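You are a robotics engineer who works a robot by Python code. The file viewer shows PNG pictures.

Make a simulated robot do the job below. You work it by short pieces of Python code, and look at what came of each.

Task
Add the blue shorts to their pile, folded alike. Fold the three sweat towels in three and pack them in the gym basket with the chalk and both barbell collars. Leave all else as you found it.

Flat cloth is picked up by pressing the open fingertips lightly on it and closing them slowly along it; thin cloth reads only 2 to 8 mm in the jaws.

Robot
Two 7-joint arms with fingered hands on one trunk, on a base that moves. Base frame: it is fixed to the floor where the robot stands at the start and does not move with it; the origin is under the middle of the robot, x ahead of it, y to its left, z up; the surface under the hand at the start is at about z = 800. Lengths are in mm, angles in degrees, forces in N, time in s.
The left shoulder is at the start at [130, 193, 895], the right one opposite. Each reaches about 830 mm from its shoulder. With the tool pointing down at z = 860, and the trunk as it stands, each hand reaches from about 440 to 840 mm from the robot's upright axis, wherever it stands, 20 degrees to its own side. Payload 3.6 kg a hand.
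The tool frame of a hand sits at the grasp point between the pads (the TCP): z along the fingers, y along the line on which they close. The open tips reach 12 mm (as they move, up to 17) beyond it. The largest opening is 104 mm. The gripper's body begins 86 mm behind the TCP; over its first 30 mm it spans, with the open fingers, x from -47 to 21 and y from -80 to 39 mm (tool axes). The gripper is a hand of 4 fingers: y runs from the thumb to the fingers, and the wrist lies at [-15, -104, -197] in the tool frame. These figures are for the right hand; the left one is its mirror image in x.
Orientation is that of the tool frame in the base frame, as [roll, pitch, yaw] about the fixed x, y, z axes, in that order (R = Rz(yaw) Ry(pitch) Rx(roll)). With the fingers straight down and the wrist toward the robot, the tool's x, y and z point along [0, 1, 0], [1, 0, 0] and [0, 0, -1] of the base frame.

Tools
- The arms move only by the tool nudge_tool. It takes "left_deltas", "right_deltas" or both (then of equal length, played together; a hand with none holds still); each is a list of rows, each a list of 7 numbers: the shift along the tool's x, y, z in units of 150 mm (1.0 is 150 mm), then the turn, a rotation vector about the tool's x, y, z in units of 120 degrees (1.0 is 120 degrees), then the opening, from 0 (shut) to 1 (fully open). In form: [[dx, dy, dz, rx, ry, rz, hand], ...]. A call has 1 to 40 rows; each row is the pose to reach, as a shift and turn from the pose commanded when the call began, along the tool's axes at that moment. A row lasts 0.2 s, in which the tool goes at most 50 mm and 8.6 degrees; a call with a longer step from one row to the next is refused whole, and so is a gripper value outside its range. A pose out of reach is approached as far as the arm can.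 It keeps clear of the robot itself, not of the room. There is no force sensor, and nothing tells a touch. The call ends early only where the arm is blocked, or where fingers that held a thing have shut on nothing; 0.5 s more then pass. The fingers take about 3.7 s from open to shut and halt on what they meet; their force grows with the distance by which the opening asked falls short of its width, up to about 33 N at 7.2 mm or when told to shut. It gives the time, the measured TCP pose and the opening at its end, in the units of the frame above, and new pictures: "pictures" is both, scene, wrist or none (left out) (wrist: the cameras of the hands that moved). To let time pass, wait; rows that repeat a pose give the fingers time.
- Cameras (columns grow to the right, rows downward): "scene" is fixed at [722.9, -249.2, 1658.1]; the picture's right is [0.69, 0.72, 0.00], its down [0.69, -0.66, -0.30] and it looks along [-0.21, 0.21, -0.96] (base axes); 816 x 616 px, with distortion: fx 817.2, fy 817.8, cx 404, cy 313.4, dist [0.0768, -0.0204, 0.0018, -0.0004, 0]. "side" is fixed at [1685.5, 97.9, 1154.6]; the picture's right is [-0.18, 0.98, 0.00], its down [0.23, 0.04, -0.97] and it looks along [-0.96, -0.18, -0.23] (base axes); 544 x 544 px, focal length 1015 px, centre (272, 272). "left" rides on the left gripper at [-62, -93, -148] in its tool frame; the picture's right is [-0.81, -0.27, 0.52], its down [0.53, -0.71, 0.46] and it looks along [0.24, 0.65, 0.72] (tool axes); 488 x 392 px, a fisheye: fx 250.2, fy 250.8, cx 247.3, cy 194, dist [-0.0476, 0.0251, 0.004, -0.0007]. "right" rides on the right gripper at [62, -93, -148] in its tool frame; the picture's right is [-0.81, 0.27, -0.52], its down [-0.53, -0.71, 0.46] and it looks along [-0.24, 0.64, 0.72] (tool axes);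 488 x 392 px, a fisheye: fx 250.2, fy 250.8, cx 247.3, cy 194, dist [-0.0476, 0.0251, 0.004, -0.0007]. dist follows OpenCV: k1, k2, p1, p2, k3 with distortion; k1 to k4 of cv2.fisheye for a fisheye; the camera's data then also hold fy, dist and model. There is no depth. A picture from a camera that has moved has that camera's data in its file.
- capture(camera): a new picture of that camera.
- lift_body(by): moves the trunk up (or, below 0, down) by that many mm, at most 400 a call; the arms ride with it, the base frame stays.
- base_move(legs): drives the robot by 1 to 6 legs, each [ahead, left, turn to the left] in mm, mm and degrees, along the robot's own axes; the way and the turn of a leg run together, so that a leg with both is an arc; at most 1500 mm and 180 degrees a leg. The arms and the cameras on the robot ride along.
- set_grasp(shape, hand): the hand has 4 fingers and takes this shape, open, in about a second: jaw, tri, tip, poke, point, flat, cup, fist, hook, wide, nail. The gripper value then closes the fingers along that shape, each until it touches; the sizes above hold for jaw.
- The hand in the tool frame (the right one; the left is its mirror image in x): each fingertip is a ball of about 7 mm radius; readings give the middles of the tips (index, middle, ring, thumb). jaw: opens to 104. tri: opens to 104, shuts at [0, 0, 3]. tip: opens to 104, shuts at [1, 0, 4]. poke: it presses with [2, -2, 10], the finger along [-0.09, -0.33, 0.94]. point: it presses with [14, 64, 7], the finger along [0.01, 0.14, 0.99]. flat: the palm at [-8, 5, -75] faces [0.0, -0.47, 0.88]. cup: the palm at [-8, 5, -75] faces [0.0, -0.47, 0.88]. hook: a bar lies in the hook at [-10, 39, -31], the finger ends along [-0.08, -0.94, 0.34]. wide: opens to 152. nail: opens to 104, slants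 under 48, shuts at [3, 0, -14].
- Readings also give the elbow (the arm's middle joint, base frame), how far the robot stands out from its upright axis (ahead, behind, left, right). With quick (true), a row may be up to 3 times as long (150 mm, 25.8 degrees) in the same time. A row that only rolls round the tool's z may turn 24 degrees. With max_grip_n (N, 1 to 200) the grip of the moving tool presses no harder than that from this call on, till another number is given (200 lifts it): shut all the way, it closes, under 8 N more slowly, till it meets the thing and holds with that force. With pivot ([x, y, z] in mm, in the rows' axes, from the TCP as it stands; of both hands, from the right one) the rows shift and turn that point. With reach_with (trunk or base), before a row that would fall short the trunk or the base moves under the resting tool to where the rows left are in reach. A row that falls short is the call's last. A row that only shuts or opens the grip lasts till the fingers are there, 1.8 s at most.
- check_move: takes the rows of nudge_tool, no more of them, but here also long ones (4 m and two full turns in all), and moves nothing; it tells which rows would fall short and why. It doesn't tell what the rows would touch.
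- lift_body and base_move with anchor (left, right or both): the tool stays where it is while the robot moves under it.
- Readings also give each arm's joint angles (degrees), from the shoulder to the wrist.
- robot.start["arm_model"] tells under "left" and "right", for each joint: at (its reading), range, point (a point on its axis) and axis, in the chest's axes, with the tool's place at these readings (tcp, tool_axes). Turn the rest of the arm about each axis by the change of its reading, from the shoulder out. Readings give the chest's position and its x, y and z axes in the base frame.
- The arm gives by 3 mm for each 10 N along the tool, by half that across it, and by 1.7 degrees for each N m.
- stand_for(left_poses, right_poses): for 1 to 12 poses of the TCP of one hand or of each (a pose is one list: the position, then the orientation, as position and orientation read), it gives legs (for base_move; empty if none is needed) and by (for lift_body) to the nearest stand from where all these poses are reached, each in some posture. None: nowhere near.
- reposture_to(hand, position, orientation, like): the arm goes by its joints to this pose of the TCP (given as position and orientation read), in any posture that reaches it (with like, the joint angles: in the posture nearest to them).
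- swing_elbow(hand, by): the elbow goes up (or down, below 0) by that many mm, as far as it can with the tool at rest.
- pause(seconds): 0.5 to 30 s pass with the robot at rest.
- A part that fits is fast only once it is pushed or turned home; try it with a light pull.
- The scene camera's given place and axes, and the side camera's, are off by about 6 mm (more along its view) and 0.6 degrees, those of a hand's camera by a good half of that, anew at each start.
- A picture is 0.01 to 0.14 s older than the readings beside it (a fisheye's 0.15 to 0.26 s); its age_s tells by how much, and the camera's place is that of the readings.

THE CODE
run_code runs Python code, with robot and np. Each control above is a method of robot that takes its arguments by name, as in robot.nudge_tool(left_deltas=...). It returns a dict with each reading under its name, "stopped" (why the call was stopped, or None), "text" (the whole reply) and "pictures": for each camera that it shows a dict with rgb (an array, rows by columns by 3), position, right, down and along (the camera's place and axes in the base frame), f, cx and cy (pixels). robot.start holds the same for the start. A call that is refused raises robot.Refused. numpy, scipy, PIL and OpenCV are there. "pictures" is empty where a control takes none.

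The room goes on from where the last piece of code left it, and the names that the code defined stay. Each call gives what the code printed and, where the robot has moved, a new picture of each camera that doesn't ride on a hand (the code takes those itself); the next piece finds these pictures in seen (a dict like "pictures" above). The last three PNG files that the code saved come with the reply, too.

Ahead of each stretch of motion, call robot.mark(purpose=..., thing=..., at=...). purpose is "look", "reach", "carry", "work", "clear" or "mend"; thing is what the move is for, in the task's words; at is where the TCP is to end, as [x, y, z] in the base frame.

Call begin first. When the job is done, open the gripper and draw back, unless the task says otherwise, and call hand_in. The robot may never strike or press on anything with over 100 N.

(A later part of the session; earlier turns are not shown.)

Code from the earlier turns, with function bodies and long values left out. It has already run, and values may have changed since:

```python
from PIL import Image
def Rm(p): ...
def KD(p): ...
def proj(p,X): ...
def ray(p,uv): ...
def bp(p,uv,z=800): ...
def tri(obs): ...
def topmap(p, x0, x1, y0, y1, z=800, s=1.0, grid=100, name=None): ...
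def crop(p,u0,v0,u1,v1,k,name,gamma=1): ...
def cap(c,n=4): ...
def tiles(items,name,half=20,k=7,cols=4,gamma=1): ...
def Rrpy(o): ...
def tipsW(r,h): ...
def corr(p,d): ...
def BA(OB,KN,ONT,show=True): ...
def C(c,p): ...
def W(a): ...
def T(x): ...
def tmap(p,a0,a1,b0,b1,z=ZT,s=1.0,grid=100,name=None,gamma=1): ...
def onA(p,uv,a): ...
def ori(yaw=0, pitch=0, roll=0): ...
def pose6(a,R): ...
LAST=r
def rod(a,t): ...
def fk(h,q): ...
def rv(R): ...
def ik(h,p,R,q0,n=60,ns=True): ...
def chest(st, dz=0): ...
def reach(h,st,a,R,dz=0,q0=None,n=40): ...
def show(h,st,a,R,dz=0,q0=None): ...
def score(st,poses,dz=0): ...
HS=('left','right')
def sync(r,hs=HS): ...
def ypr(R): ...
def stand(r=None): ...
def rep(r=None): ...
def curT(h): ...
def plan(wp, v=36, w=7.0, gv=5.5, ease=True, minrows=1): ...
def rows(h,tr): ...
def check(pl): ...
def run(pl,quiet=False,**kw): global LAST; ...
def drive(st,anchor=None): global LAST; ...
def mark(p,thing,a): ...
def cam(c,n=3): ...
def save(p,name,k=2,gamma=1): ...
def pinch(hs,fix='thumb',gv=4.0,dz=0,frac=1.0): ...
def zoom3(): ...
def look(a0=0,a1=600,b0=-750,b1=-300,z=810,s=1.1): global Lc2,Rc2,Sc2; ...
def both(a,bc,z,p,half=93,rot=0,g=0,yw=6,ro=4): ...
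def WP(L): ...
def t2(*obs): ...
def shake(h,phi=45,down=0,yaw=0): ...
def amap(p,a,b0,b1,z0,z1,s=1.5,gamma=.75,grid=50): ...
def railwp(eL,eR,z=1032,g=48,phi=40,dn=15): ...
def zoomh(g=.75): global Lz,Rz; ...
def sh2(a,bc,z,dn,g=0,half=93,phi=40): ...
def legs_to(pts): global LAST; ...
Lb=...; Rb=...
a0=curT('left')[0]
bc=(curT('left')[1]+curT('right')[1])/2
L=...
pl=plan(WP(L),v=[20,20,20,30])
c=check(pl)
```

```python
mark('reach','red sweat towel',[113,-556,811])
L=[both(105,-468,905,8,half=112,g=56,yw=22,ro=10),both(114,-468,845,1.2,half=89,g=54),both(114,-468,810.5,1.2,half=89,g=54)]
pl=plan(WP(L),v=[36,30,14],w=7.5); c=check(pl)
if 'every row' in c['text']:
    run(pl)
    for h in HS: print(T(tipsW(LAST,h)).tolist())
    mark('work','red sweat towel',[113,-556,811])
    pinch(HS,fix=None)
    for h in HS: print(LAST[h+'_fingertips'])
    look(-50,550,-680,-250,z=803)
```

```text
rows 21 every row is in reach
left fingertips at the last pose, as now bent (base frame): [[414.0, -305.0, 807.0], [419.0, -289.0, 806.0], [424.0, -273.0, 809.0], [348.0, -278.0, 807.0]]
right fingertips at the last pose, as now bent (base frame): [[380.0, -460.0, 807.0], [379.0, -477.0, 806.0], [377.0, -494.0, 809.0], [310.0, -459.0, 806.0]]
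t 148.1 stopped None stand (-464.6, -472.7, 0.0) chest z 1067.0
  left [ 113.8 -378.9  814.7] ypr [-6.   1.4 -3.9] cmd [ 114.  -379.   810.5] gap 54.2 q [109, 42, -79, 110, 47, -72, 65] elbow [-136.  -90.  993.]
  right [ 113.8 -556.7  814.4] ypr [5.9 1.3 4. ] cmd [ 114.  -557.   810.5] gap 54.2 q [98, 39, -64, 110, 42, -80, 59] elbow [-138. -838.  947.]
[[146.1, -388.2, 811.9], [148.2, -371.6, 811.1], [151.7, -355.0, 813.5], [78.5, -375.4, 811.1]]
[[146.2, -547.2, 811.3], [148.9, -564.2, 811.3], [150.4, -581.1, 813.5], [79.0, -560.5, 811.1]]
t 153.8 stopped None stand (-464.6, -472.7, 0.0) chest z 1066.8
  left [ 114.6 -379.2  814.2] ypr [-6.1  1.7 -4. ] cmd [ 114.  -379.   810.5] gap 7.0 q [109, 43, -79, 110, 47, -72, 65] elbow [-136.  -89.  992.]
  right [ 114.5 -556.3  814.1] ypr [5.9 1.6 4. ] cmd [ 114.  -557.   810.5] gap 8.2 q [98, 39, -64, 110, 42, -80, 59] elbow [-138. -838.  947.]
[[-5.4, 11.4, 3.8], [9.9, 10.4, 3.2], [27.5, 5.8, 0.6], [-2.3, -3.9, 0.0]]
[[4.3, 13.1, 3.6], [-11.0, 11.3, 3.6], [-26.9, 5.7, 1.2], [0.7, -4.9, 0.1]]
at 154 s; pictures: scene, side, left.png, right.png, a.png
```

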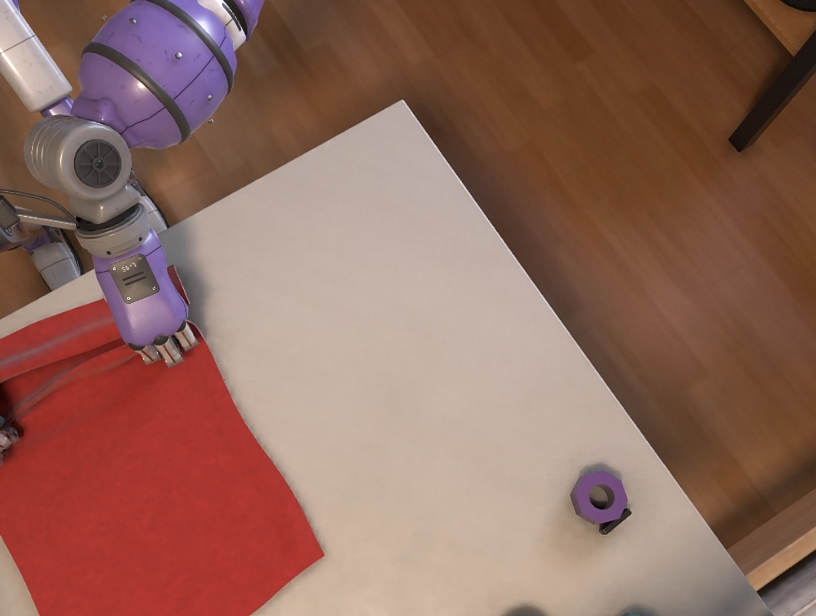

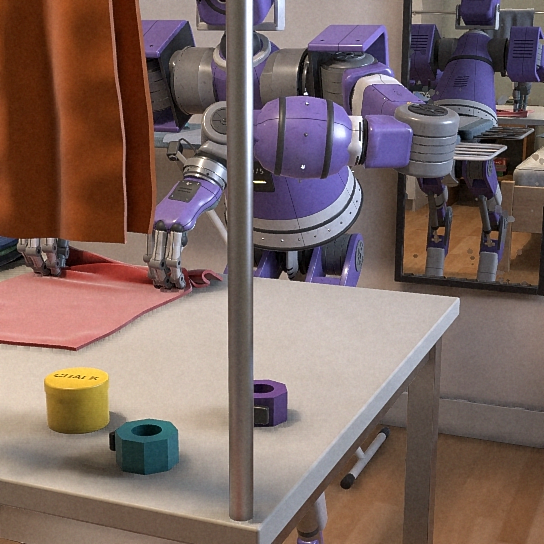

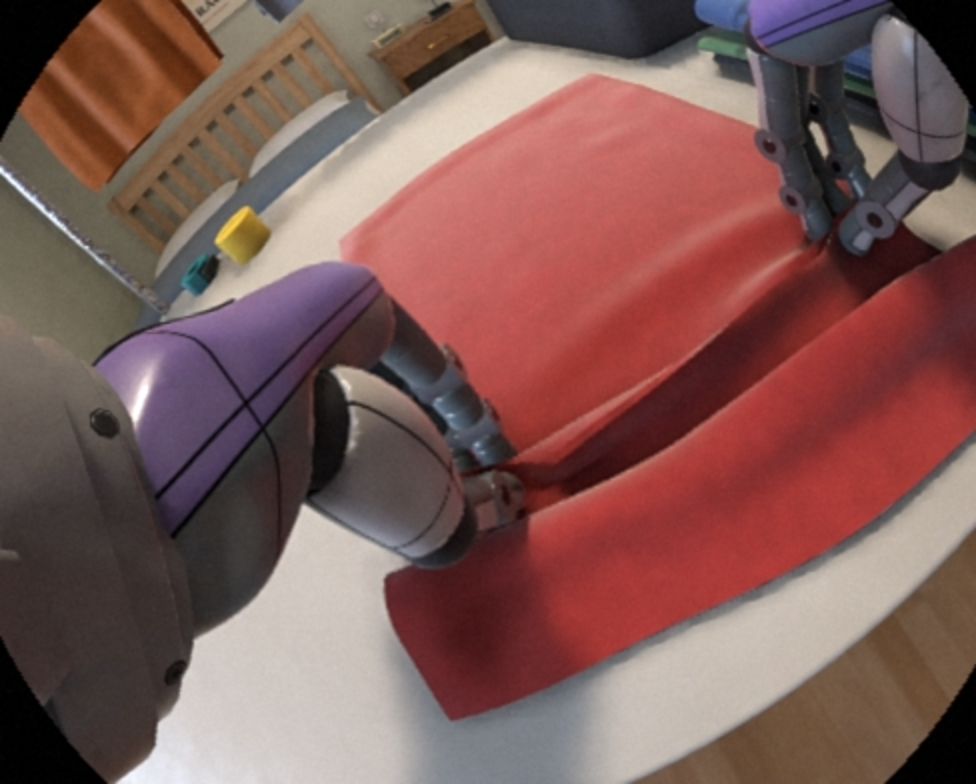

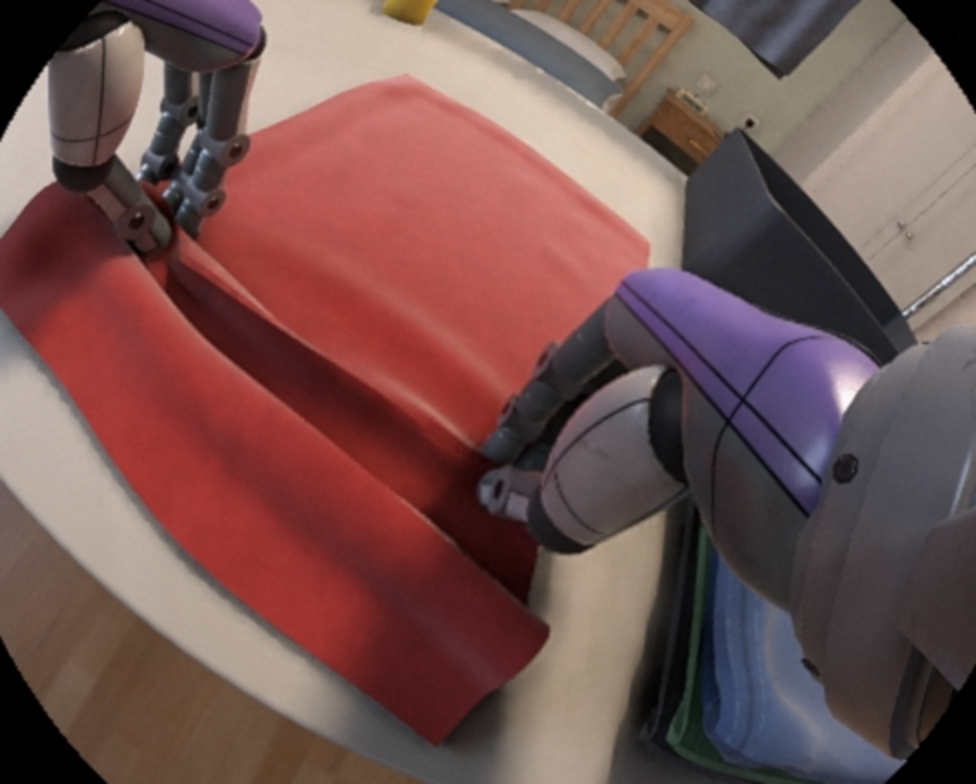

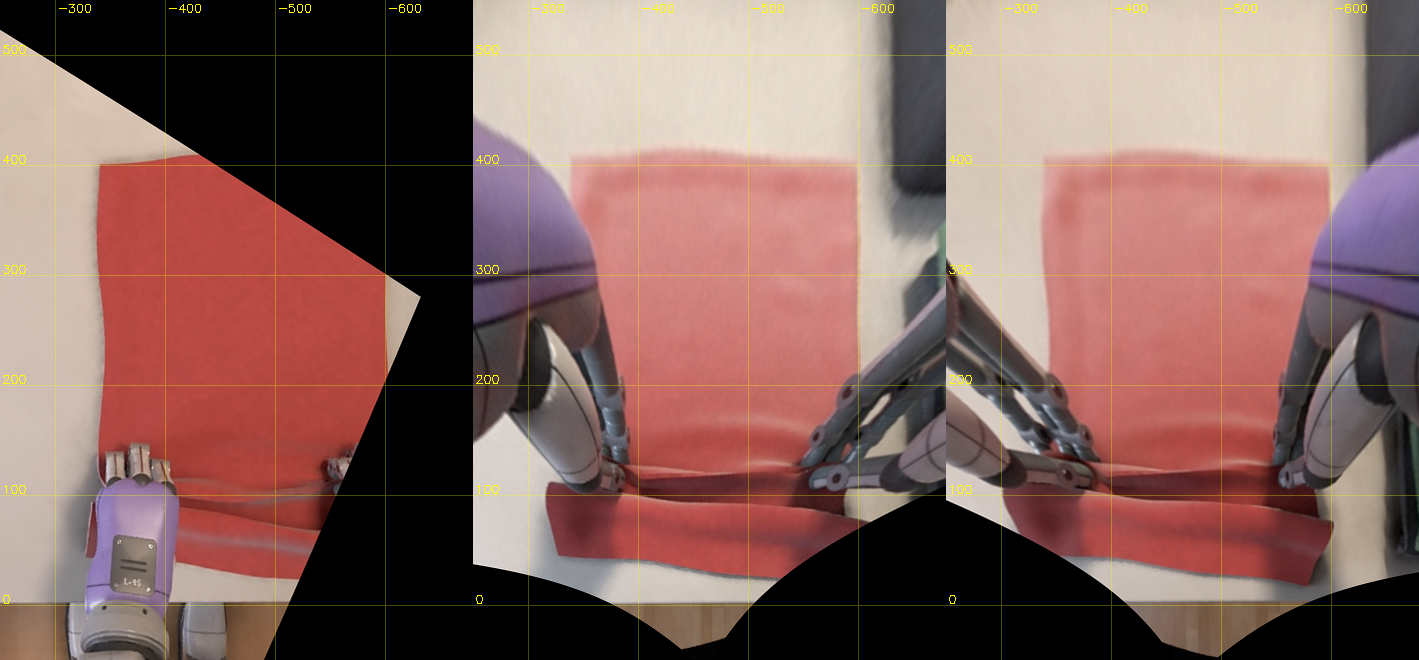

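```python
mark('carry','red sweat towel',[490,-947,835])
L=[both(122,-468,900,4,half=90),both(150,-468,1050,10,half=90),both(175,-468,1235,18,half=90)]
pl=plan(WP(L),v=[24,34,34]); c=check(pl)
if 'every row' in c['text']:
    run(pl)
    Lb=cam('left',2);Rb=cam('right',2);Lb=cam('left',1);Rb=cam('right',1); save(Lb,'left.png',gamma=.7);save(Rb,'right.png',gamma=.7)
```

```text
rows 16 every row is in reach
left fingertips at the last pose, as now bent (base frame): [[453.0, -309.0, 1235.0], [456.0, -294.0, 1234.0], [457.0, -276.0, 1234.0], [438.0, -301.0, 1233.0]]
right fingertips at the last pose, as now bent (base frame): [[419.0, -473.0, 1236.0], [416.0, -489.0, 1234.0], [409.0, -504.0, 1234.0], [402.0, -475.0, 1233.0]]
t 157.8 stopped None stand (-464.6, -472.7, 0.0) chest z 1067.2
  left [ 175.3 -378.1 1234.3] ypr [-6.  17.8 -3.9] cmd [ 175. -378. 1235.] gap 4.6 q [150, 25, -63, 72, 66, -89, 40] elbow [-117. -172. 1192.]
  right [ 175.2 -558.  1234.3] ypr [ 6.1 18.1  4. ] cmd [ 175. -558. 1235.] gap 2.2 q [144, 21, -52, 72, 57, -95, 37] elbow [ -98. -754. 1172.]
at 160 s; pictures: scene, side, left.png, right.png
```

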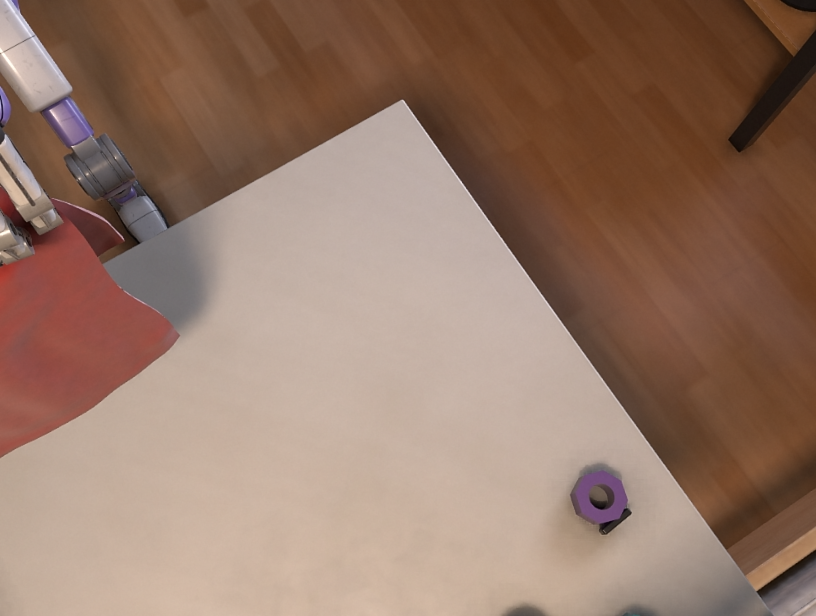

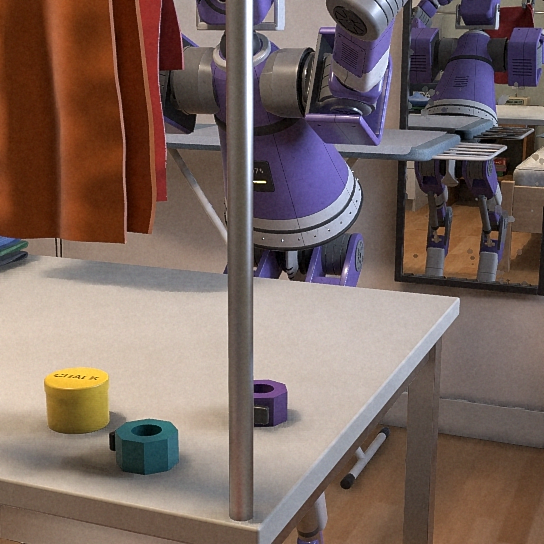

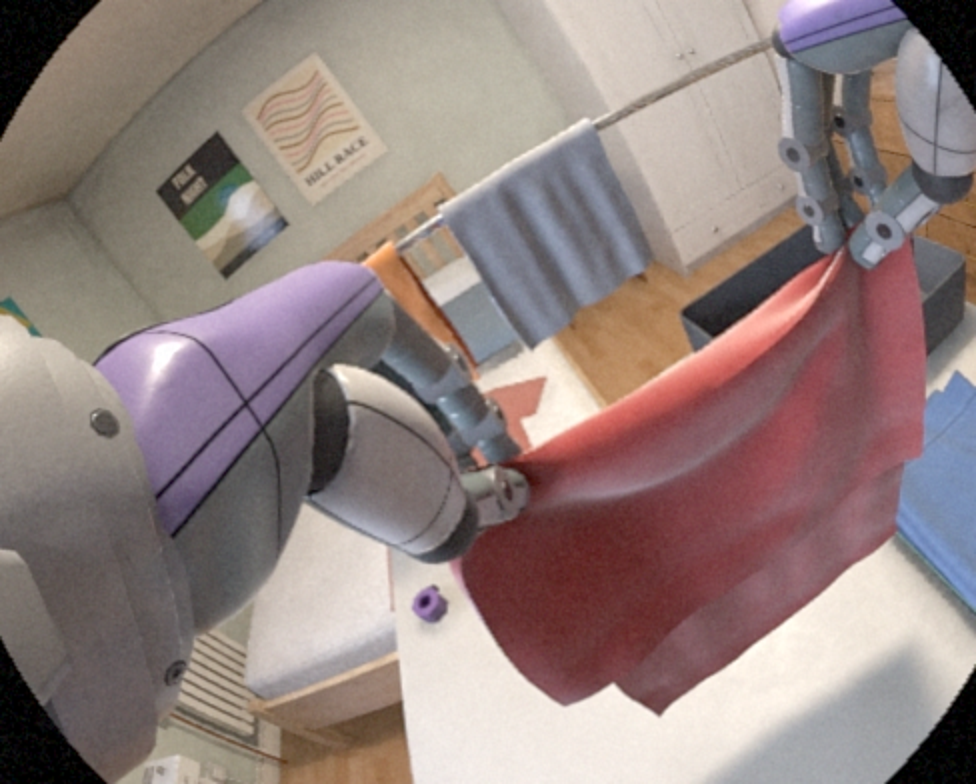

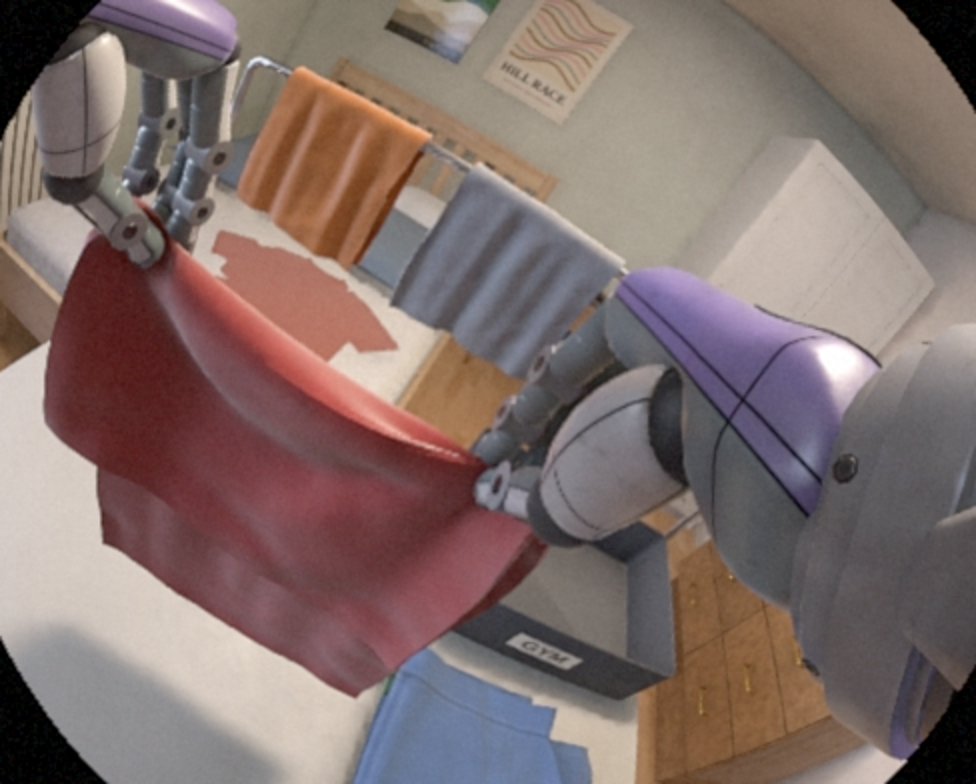

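```python
print('T3 L',t2((Lb,(566,705)),(Rb,(46,420))),'T3 R',t2((Lb,(921,457)),(Rb,(390,675))))
print('T1 L',t2((Lb,(660,714)),(Rb,(104,544))),'T1 R',t2((Lb,(896,535)),(Rb,(356,697))))
Sc=cam('scene',1);Dc=cam('side',1)
print(T(tri([(Sc,(179,336)),(Dc,(166,200))])[0]),T(tri([(Sc,(124,241)),(Dc,(183,68))])[0]))
print(LAST['right_fingertips'],LAST['left_fingertips'])
crop(cam('left',3),380,70,480,170,8,'a.png',.7);crop(cam('right',3),200,190,300,290,8,'b.png',.7)
QN={h:np.array(LAST[h+'_joint angles']) for h in HS}
st=(-185,-850,0)
for a,z,p in((480,1235,18),(480,1100,18),(640,960,25),(625,945,20),(490,835,5)):
    show('right',st,[a,-948,z],ori(6,p,4))
```

```text
T3 L ([142.0, -336.7, 1105.1], [1.4, 1.4]) T3 R ([153.6, -583.3, 1081.2], [0.7, 0.7])
T1 L ([162.7, -353.4, 944.9], [2.7, 2.7]) T1 R ([178.0, -597.9, 938.1], [3.2, 3.2])
[ 170.5 -346.8  933.7] [ 147.5 -331.1 1099.4]
[[6.1, 12.0, 5.1], [-11.3, 10.2, 4.7], [-27.5, 3.2, 1.0], [1.7, -4.1, 0.8]] [[-7.1, 12.5, 5.5], [10.5, 9.6, 4.5], [28.6, 4.5, 0.7], [-4.6, -2.2, -0.5]]
right (-185, -850, 0) [480, -948, 1235] err 0 q [146  20 -54  65  58 -91  33] margin 24 j1 elbow [  182. -1129.  1177.]
right (-185, -850, 0) [480, -948, 1100] err 0 q [132  33 -62  90  56 -82  48] margin 33 j6 elbow [  180. -1190.  1101.]
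right (-185, -850, 0) [640, -948, 960] err 0 q [116  17 -59  54  39 -50  33] margin 40 j2 elbow [  212. -1110.  1020.]
right (-185, -850, 0) [625, -948, 945] err 0 q [116  18 -59  55  42 -55  32] margin 41 j2 elbow [  211. -1113.  1020.]
right (-185, -850, 0) [490, -948, 835] err 0 q [106  33 -67  89  46 -69  49] margin 46 j6 elbow [  171. -1191.   972.]
at 160 s; pictures: a.png, b.png
```

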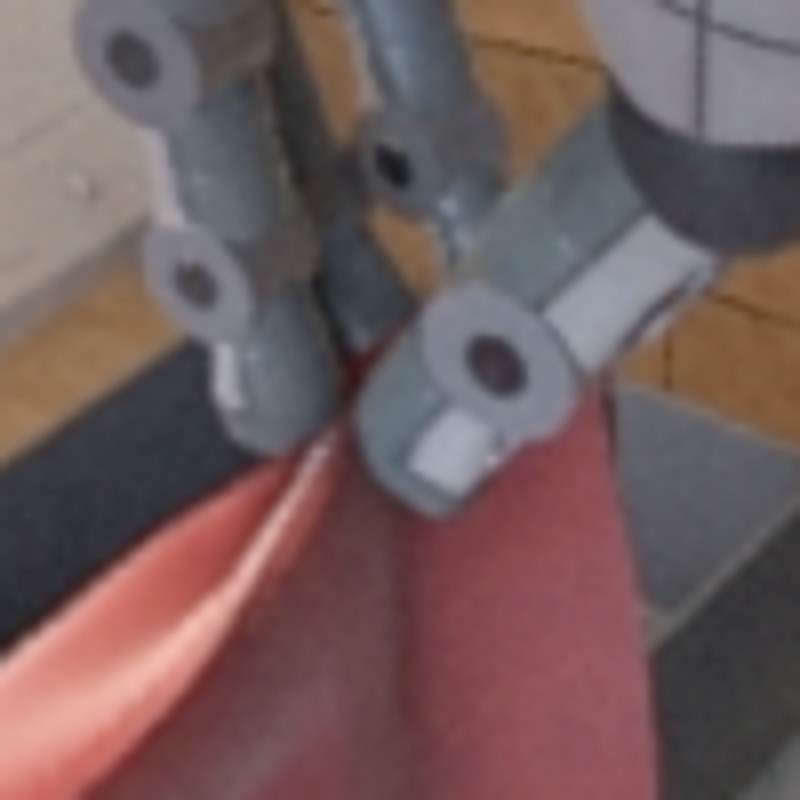

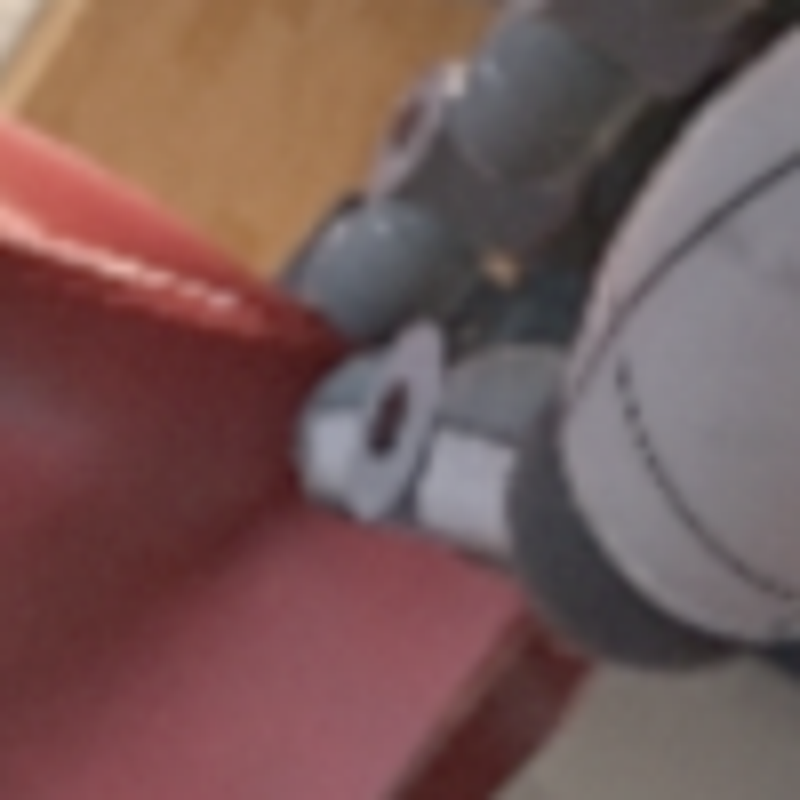

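```python
drive((-185,-858,0))
Lb=cam('left',2);Rb=cam('right',2);Lb=cam('left',1);Rb=cam('right',1); save(Lb,'left.png',gamma=.7);save(Rb,'right.png',gamma=.7)
```

```text
t 168.7 stopped stopped in leg 1: the robot was blocked (the scanner: something stands in the base's way); the commanded pose is now the measured one stand (-186.6, -843.3, 0.4) chest z 1067.2
  left [ 454.8 -743.4 1234.3] ypr [-5.6 17.8 -3.9] cmd [ 454.8 -743.4 1234.3] gap 4.6 q [150, 25, -63, 72, 66, -89, 40] elbow [ 162. -539. 1192.]
  right [ 455.8 -923.6 1234.4] ypr [ 6.4 18.1  4. ] cmd [ 455.8 -923.6 1234.4] gap 1.9 q [144, 21, -52, 72, 57, -95, 37] elbow [  184. -1122.  1172.]
t: 168.7
left_position: [640.2, -715.4, 1234.3]
left_orientation: [162.2, 3.9, 72.5]
left_finger_gap: 4.6
left_shape: jaw
left_fingertips: [[-7.1, 12.5, 5.5], [10.5, 9.6, 4.5], [28.6, 4.5, 0.7], [-4.6, -2.2, -0.5]]
left_joint angles: [150.1, 24.8, -62.9, 71.9, 66.1, -88.9, 39.5]
left_elbow: [396.0, -455.0, 1192.0]
right_position: [604.1, -891.9, 1234.4]
right_orientation: [161.9, -4.0, 84.5]
right_finger_gap: 1.9
right_shape: jaw
right_fingertips: [[6.1, 12.0, 5.1], [-10.6, 11.1, 5.3], [-27.5, 3.2, 1.0], [1.7, -4.1, 0.8]]
right_joint angles: [144.4, 20.9, -51.7, 72.3, 56.7, -95.0, 37.3]
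right_elbow: [297.0, -1030.0, 1172.0]
trunk travel left (down, up): [-284.0, 252.0]
robot x, y, heading: [-8.0, -680.9, -11.5]
stands out: [680.0, 290.0, 380.0, 360.0]
chest position: [65.0, -694.8, 1067.2]
chest axes: [[0.8028, -0.161, -0.574], [0.1966, 0.9805, 0.0], [0.5628, -0.1129, 0.8188]]
stopped in leg 1: the robot was blocked (the scanner: something stands in the base's way); the commanded pose is now the measured one
at 169 s; pictures: scene, side, left.png, right.png
```

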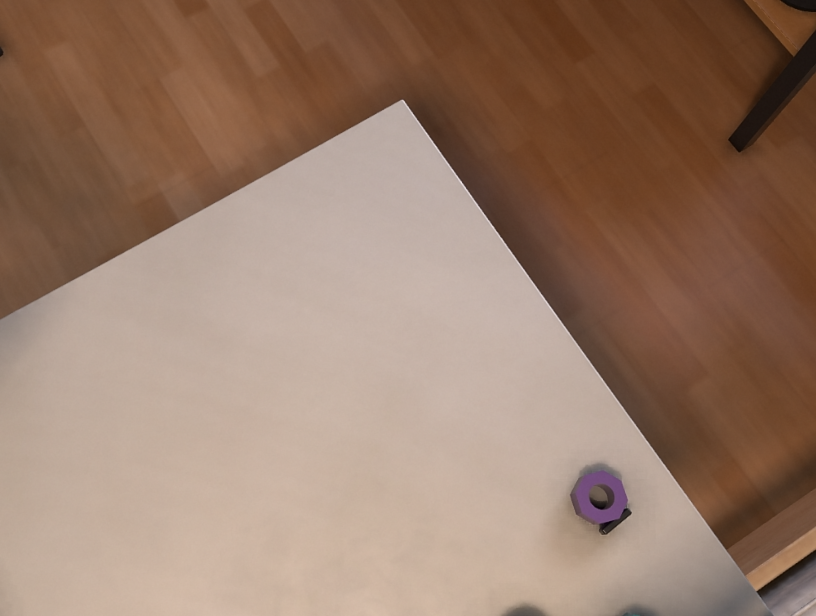

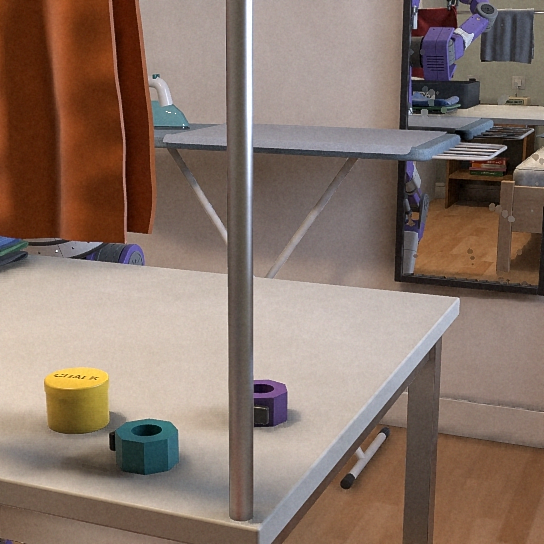

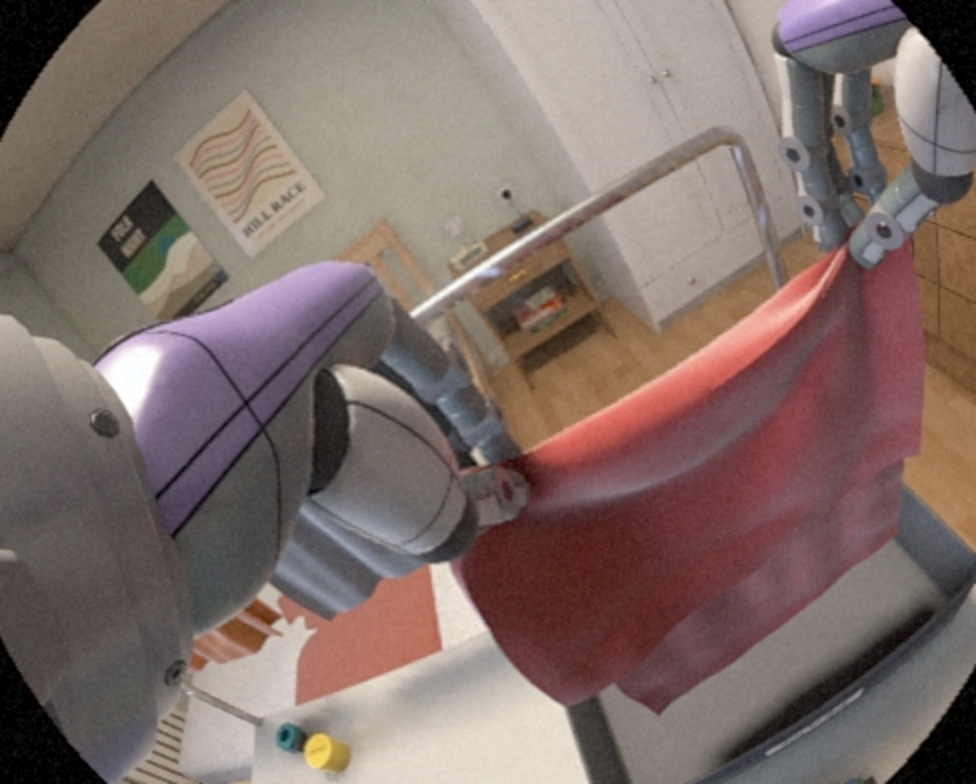

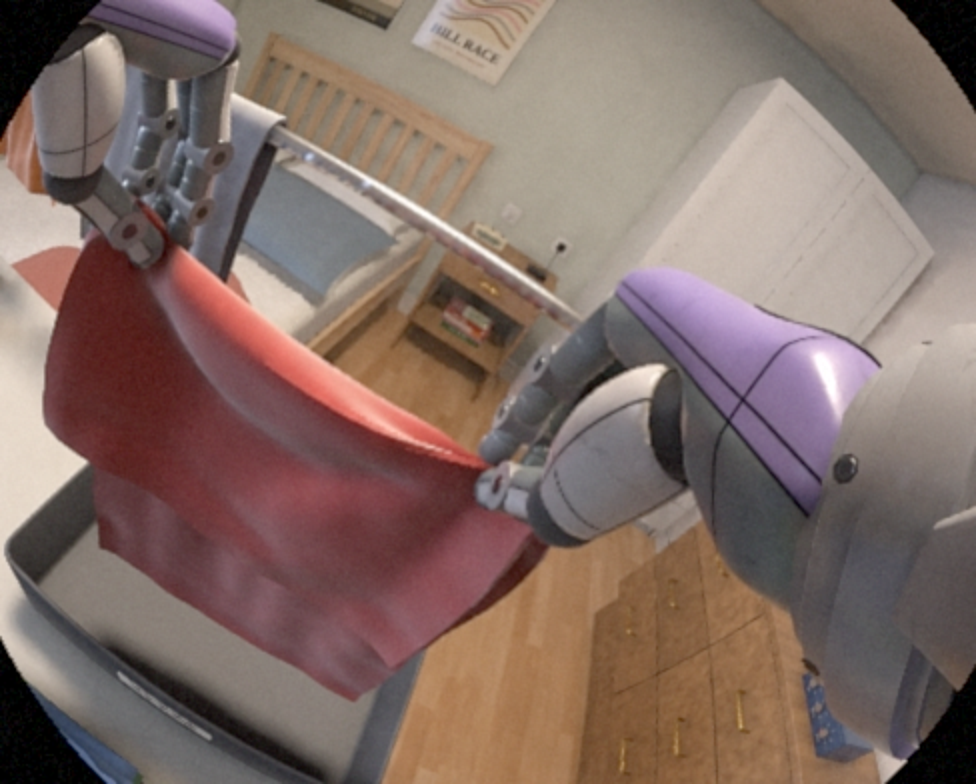

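```python
bc=-858
mark('work','red sweat towel',[488,bc-90,826])
L=[both(462,bc,1170,18,half=90),both(474,bc,1110,19,half=90),both(505,bc,1086,20,half=90),both(570,bc,1024,23,half=90),both(643,bc,960,26,half=90)]
pl=plan(WP(L),v=[28,22,16,20,20]); c=check(pl)
def pics(g=.65,n=2):
    global Lb,Rb
    Lb=cam('left',n);Rb=cam('right',n); save(Lb,'left.png',gamma=g);save(Rb,'right.png',gamma=g)
if 'every row' in c['text']:
    run(pl); pics()
    Image.fromarray(np.hstack([tmap(p,360,700,-1040,-620,z=806,s=1.5,gamma=.6,grid=50) for p in (Lb,Rb)])).save('a.png')
```

```text
rows 19 every row is in reach
left fingertips at the last pose, as now bent (base frame): [[831.0, -789.0, 962.0], [833.0, -772.0, 960.0], [832.0, -753.0, 959.0], [816.0, -781.0, 959.0]]
right fingertips at the last pose, as now bent (base frame): [[796.0, -950.0, 962.0], [792.0, -967.0, 959.0], [783.0, -982.0, 959.0], [779.0, -952.0, 958.0]]
t 173.2 stopped None stand (-186.7, -843.3, 0.4) chest z 1066.6
  left [ 643.1 -768.   959.5] ypr [-6.  26.1 -4. ] cmd [ 643. -768.  960.] gap 4.6 q [122, 14, -73, 49, 44, -44, 41] elbow [ 211. -596. 1046.]
  right [ 643.4 -947.8  959.8] ypr [ 6.3 26.2  3.9] cmd [ 643. -948.  960.] gap 1.6 q [115, 18, -58, 53, 39, -48, 32] elbow [  210. -1104.  1019.]
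at 174 s; pictures: scene, side, left.png, right.png, a.png
```

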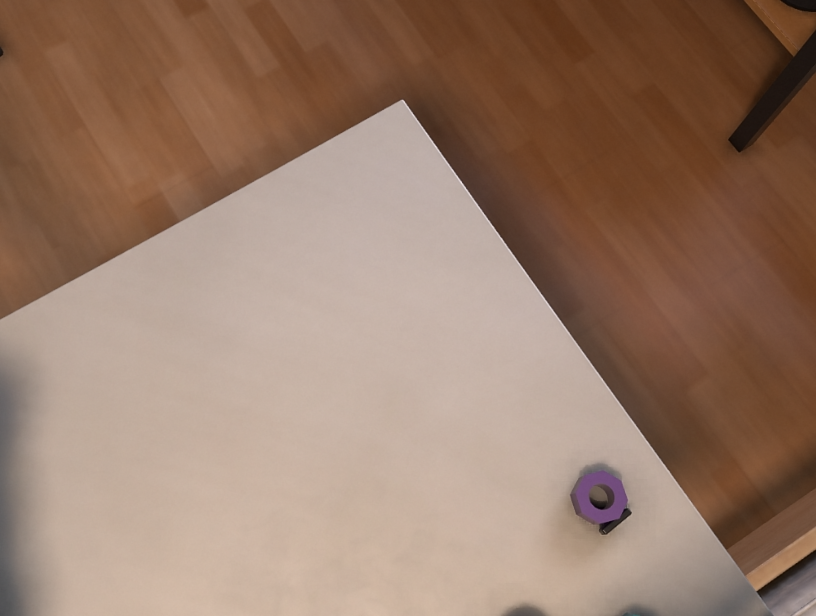

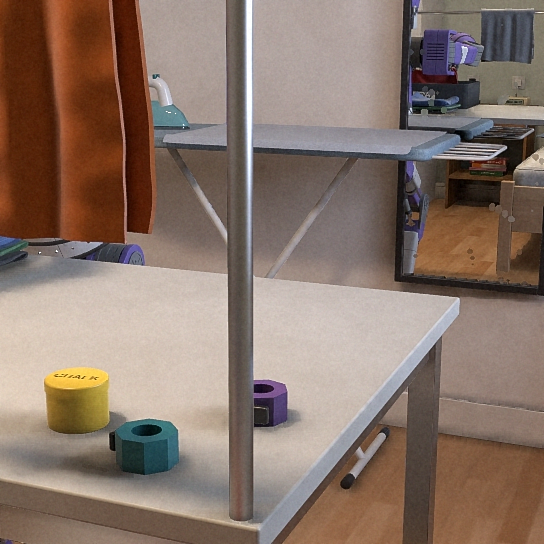

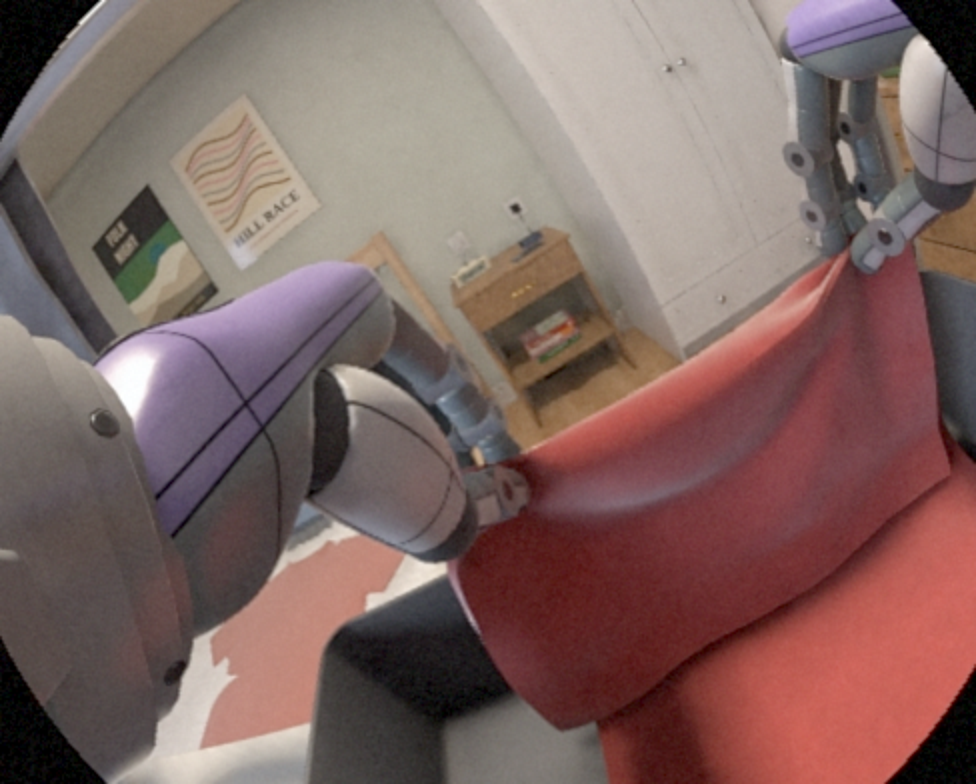

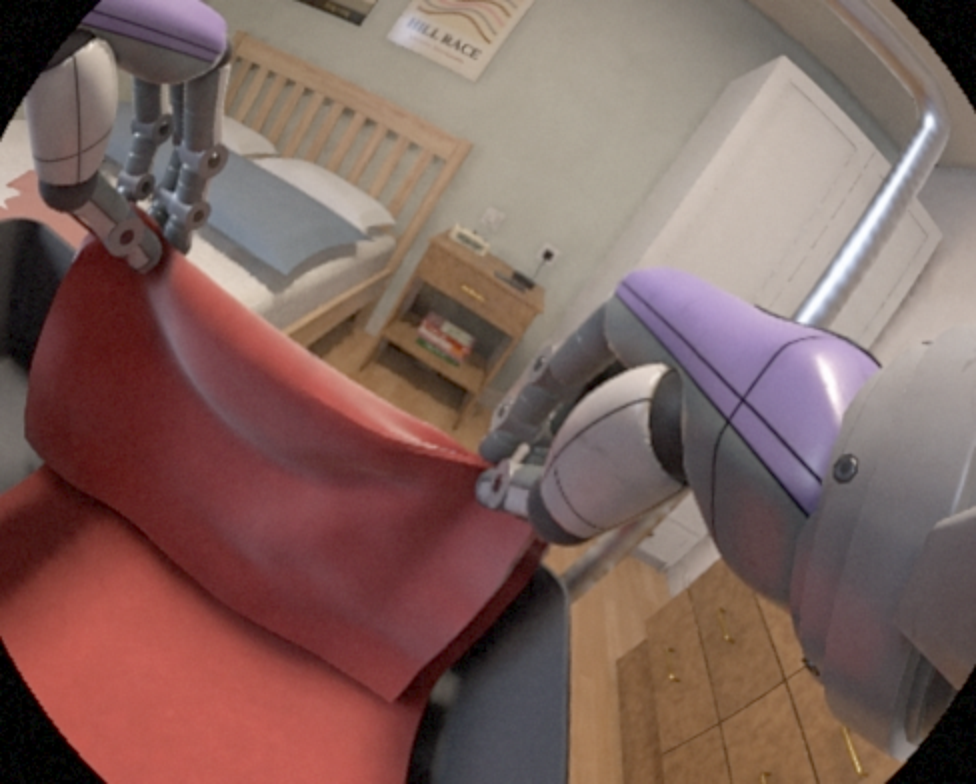

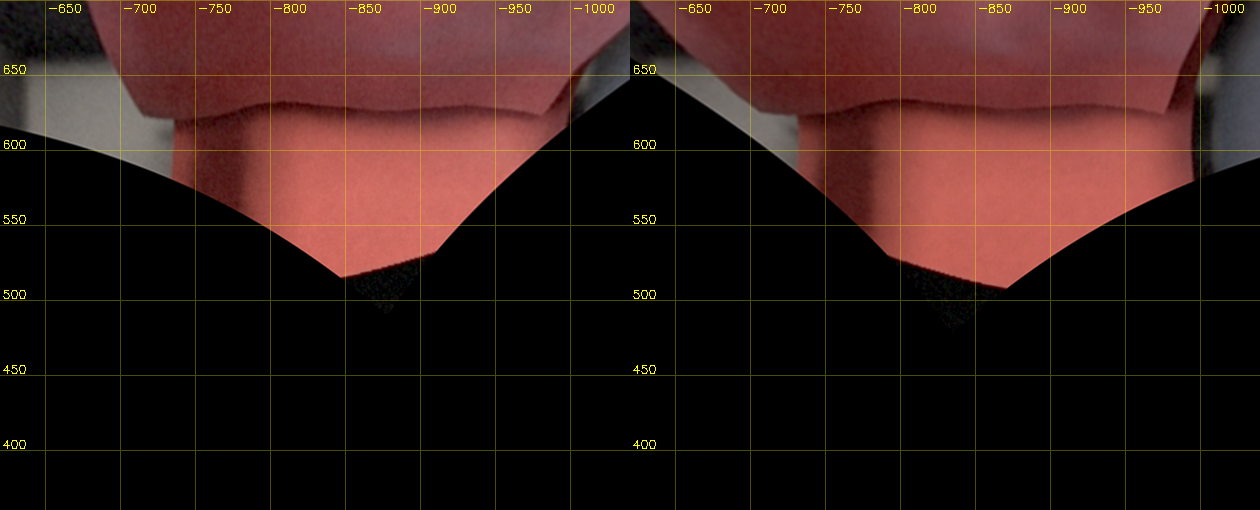

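```python
bc=-861
L=[both(622,bc,934,24,half=90),both(565,bc,884,16,half=90),both(520,bc,856,8,half=90)]
pl=plan(WP(L),v=16); c=check(pl)
def bpics(z=808):
    pics(); Image.fromarray(np.hstack([tmap(p,360,700,-1040,-620,z=z,s=1.5,gamma=.6,grid=50) for p in (Lb,Rb)])).save('a.png')
if 'every row' in c['text']:
    run(pl); bpics(806)
```

```text
rows 12 every row is in reach
left fingertips at the last pose, as now bent (base frame): [[710.0, -766.0, 853.0], [712.0, -750.0, 853.0], [711.0, -732.0, 854.0], [695.0, -759.0, 856.0]]
right fingertips at the last pose, as now bent (base frame): [[676.0, -928.0, 853.0], [671.0, -944.0, 852.0], [662.0, -959.0, 854.0], [659.0, -931.0, 855.0]]
t 176.4 stopped None stand (-186.6, -843.3, 0.4) chest z 1068.0
  left [ 520.3 -771.3  855.8] ypr [-5.8  8.1 -3.9] cmd [ 520. -771.  856.] gap 4.2 q [113, 27, -75, 80, 47, -64, 52] elbow [ 187. -530. 1005.]
  right [ 520.2 -951.3  856.4] ypr [5.9 8.1 4.1] cmd [ 520. -951.  856.] gap 1.4 q [104, 31, -60, 83, 43, -68, 42] elbow [  174. -1170.   969.]
at 176 s; pictures: scene, side, left.png, right.png, a.png
```

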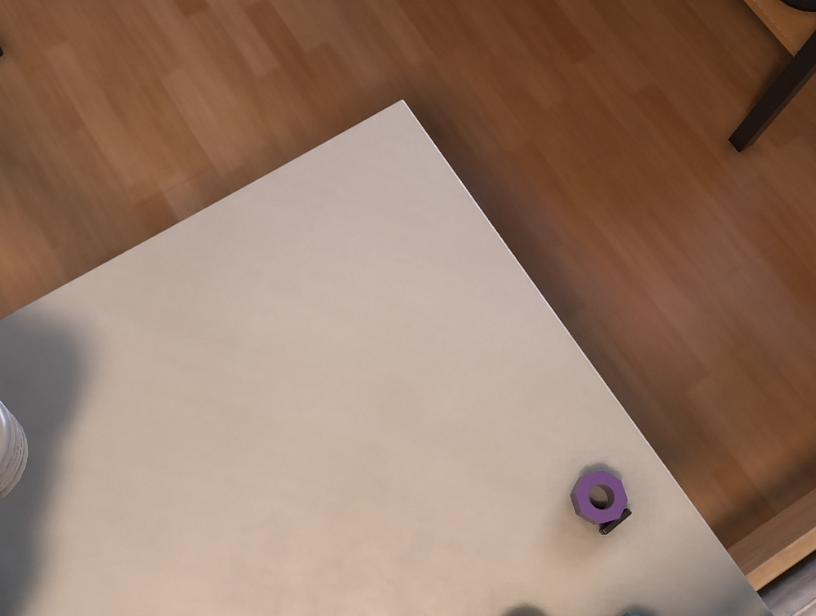

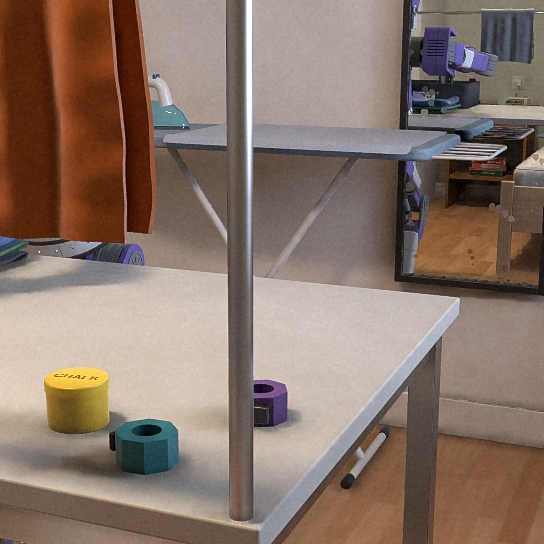

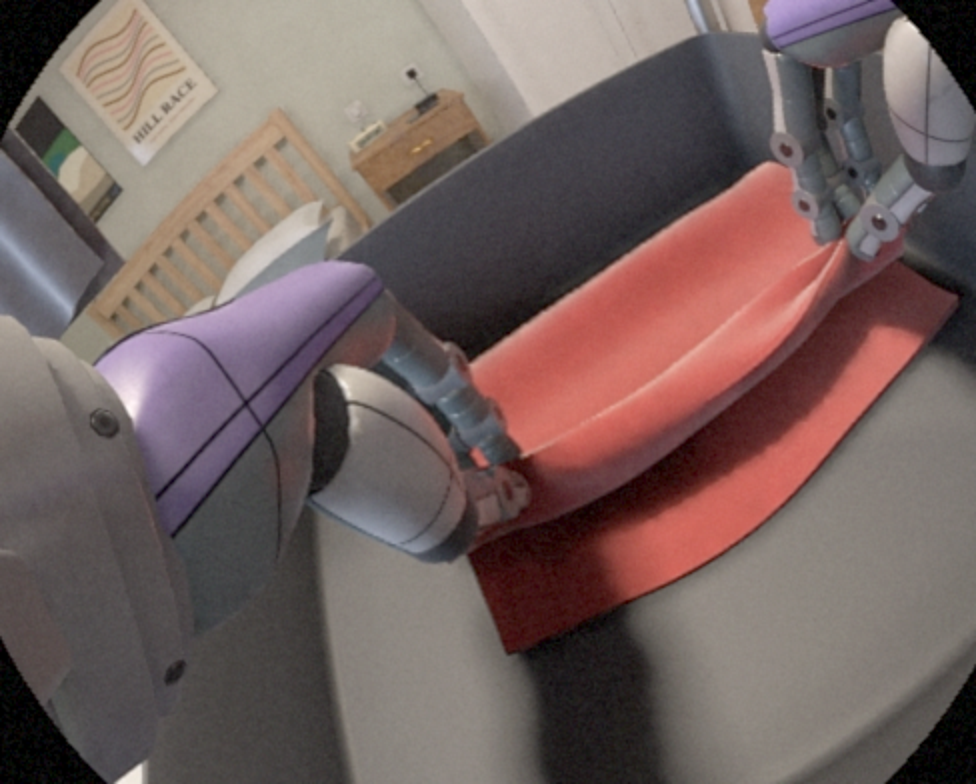

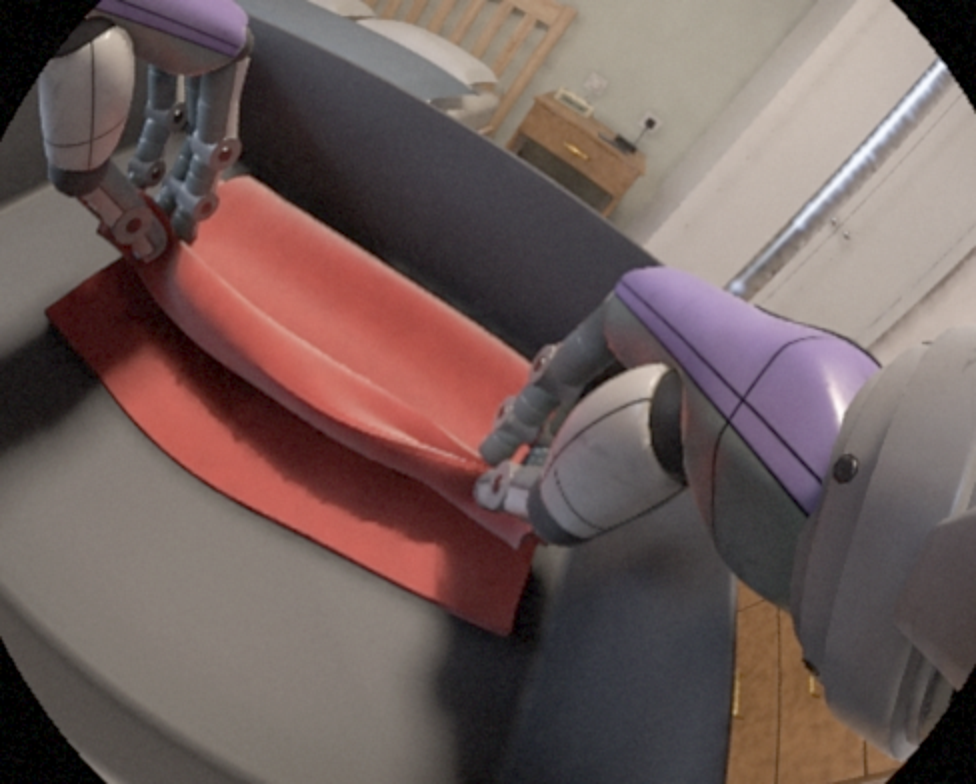

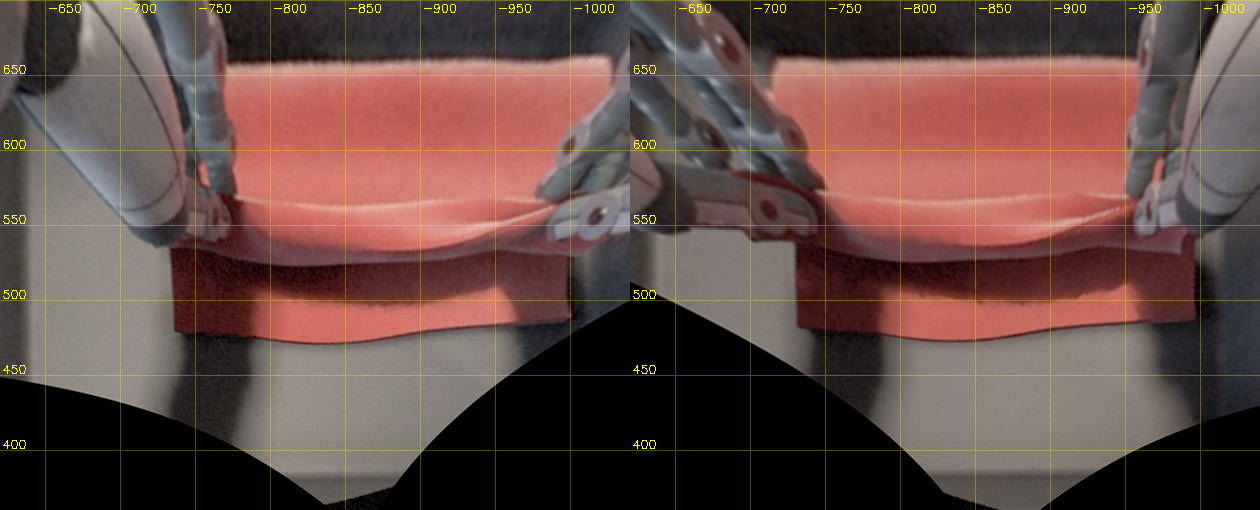

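```python
L=[both(500,bc,838,7,half=90),both(490,bc,826,6,half=90)]
run(plan(WP(L),v=12),quiet=True)
mark('clear','red sweat towel',[470,bc-90,1000])
L=[both(490,bc,829,6,half=90,g=26),both(492,bc,850,5,half=90,g=44),both(490,bc+5,930,4,half=92,g=48),both(470,bc+25,1010,4,half=98,g=48)]
pl=plan(WP(L),v=[14,16,32,36]); run(pl); bpics(812)
```

```text
t 182.3 stopped None stand (-186.7, -843.3, 0.4) chest z 1067.5
  left [ 470.2 -737.9 1010.4] ypr [-6.1  4.1 -4.1] cmd [ 470. -738. 1010.] gap 47.2 q [128, 33, -68, 86, 64, -82, 45] elbow [ 178. -501. 1081.]
  right [ 469.9 -934.  1010.1] ypr [6.  4.3 3.9] cmd [ 470. -934. 1010.] gap 47.2 q [120, 29, -56, 87, 56, -90, 43] elbow [  191. -1162.  1049.]
at 182 s; pictures: scene, side, left.png, right.png, a.png
```

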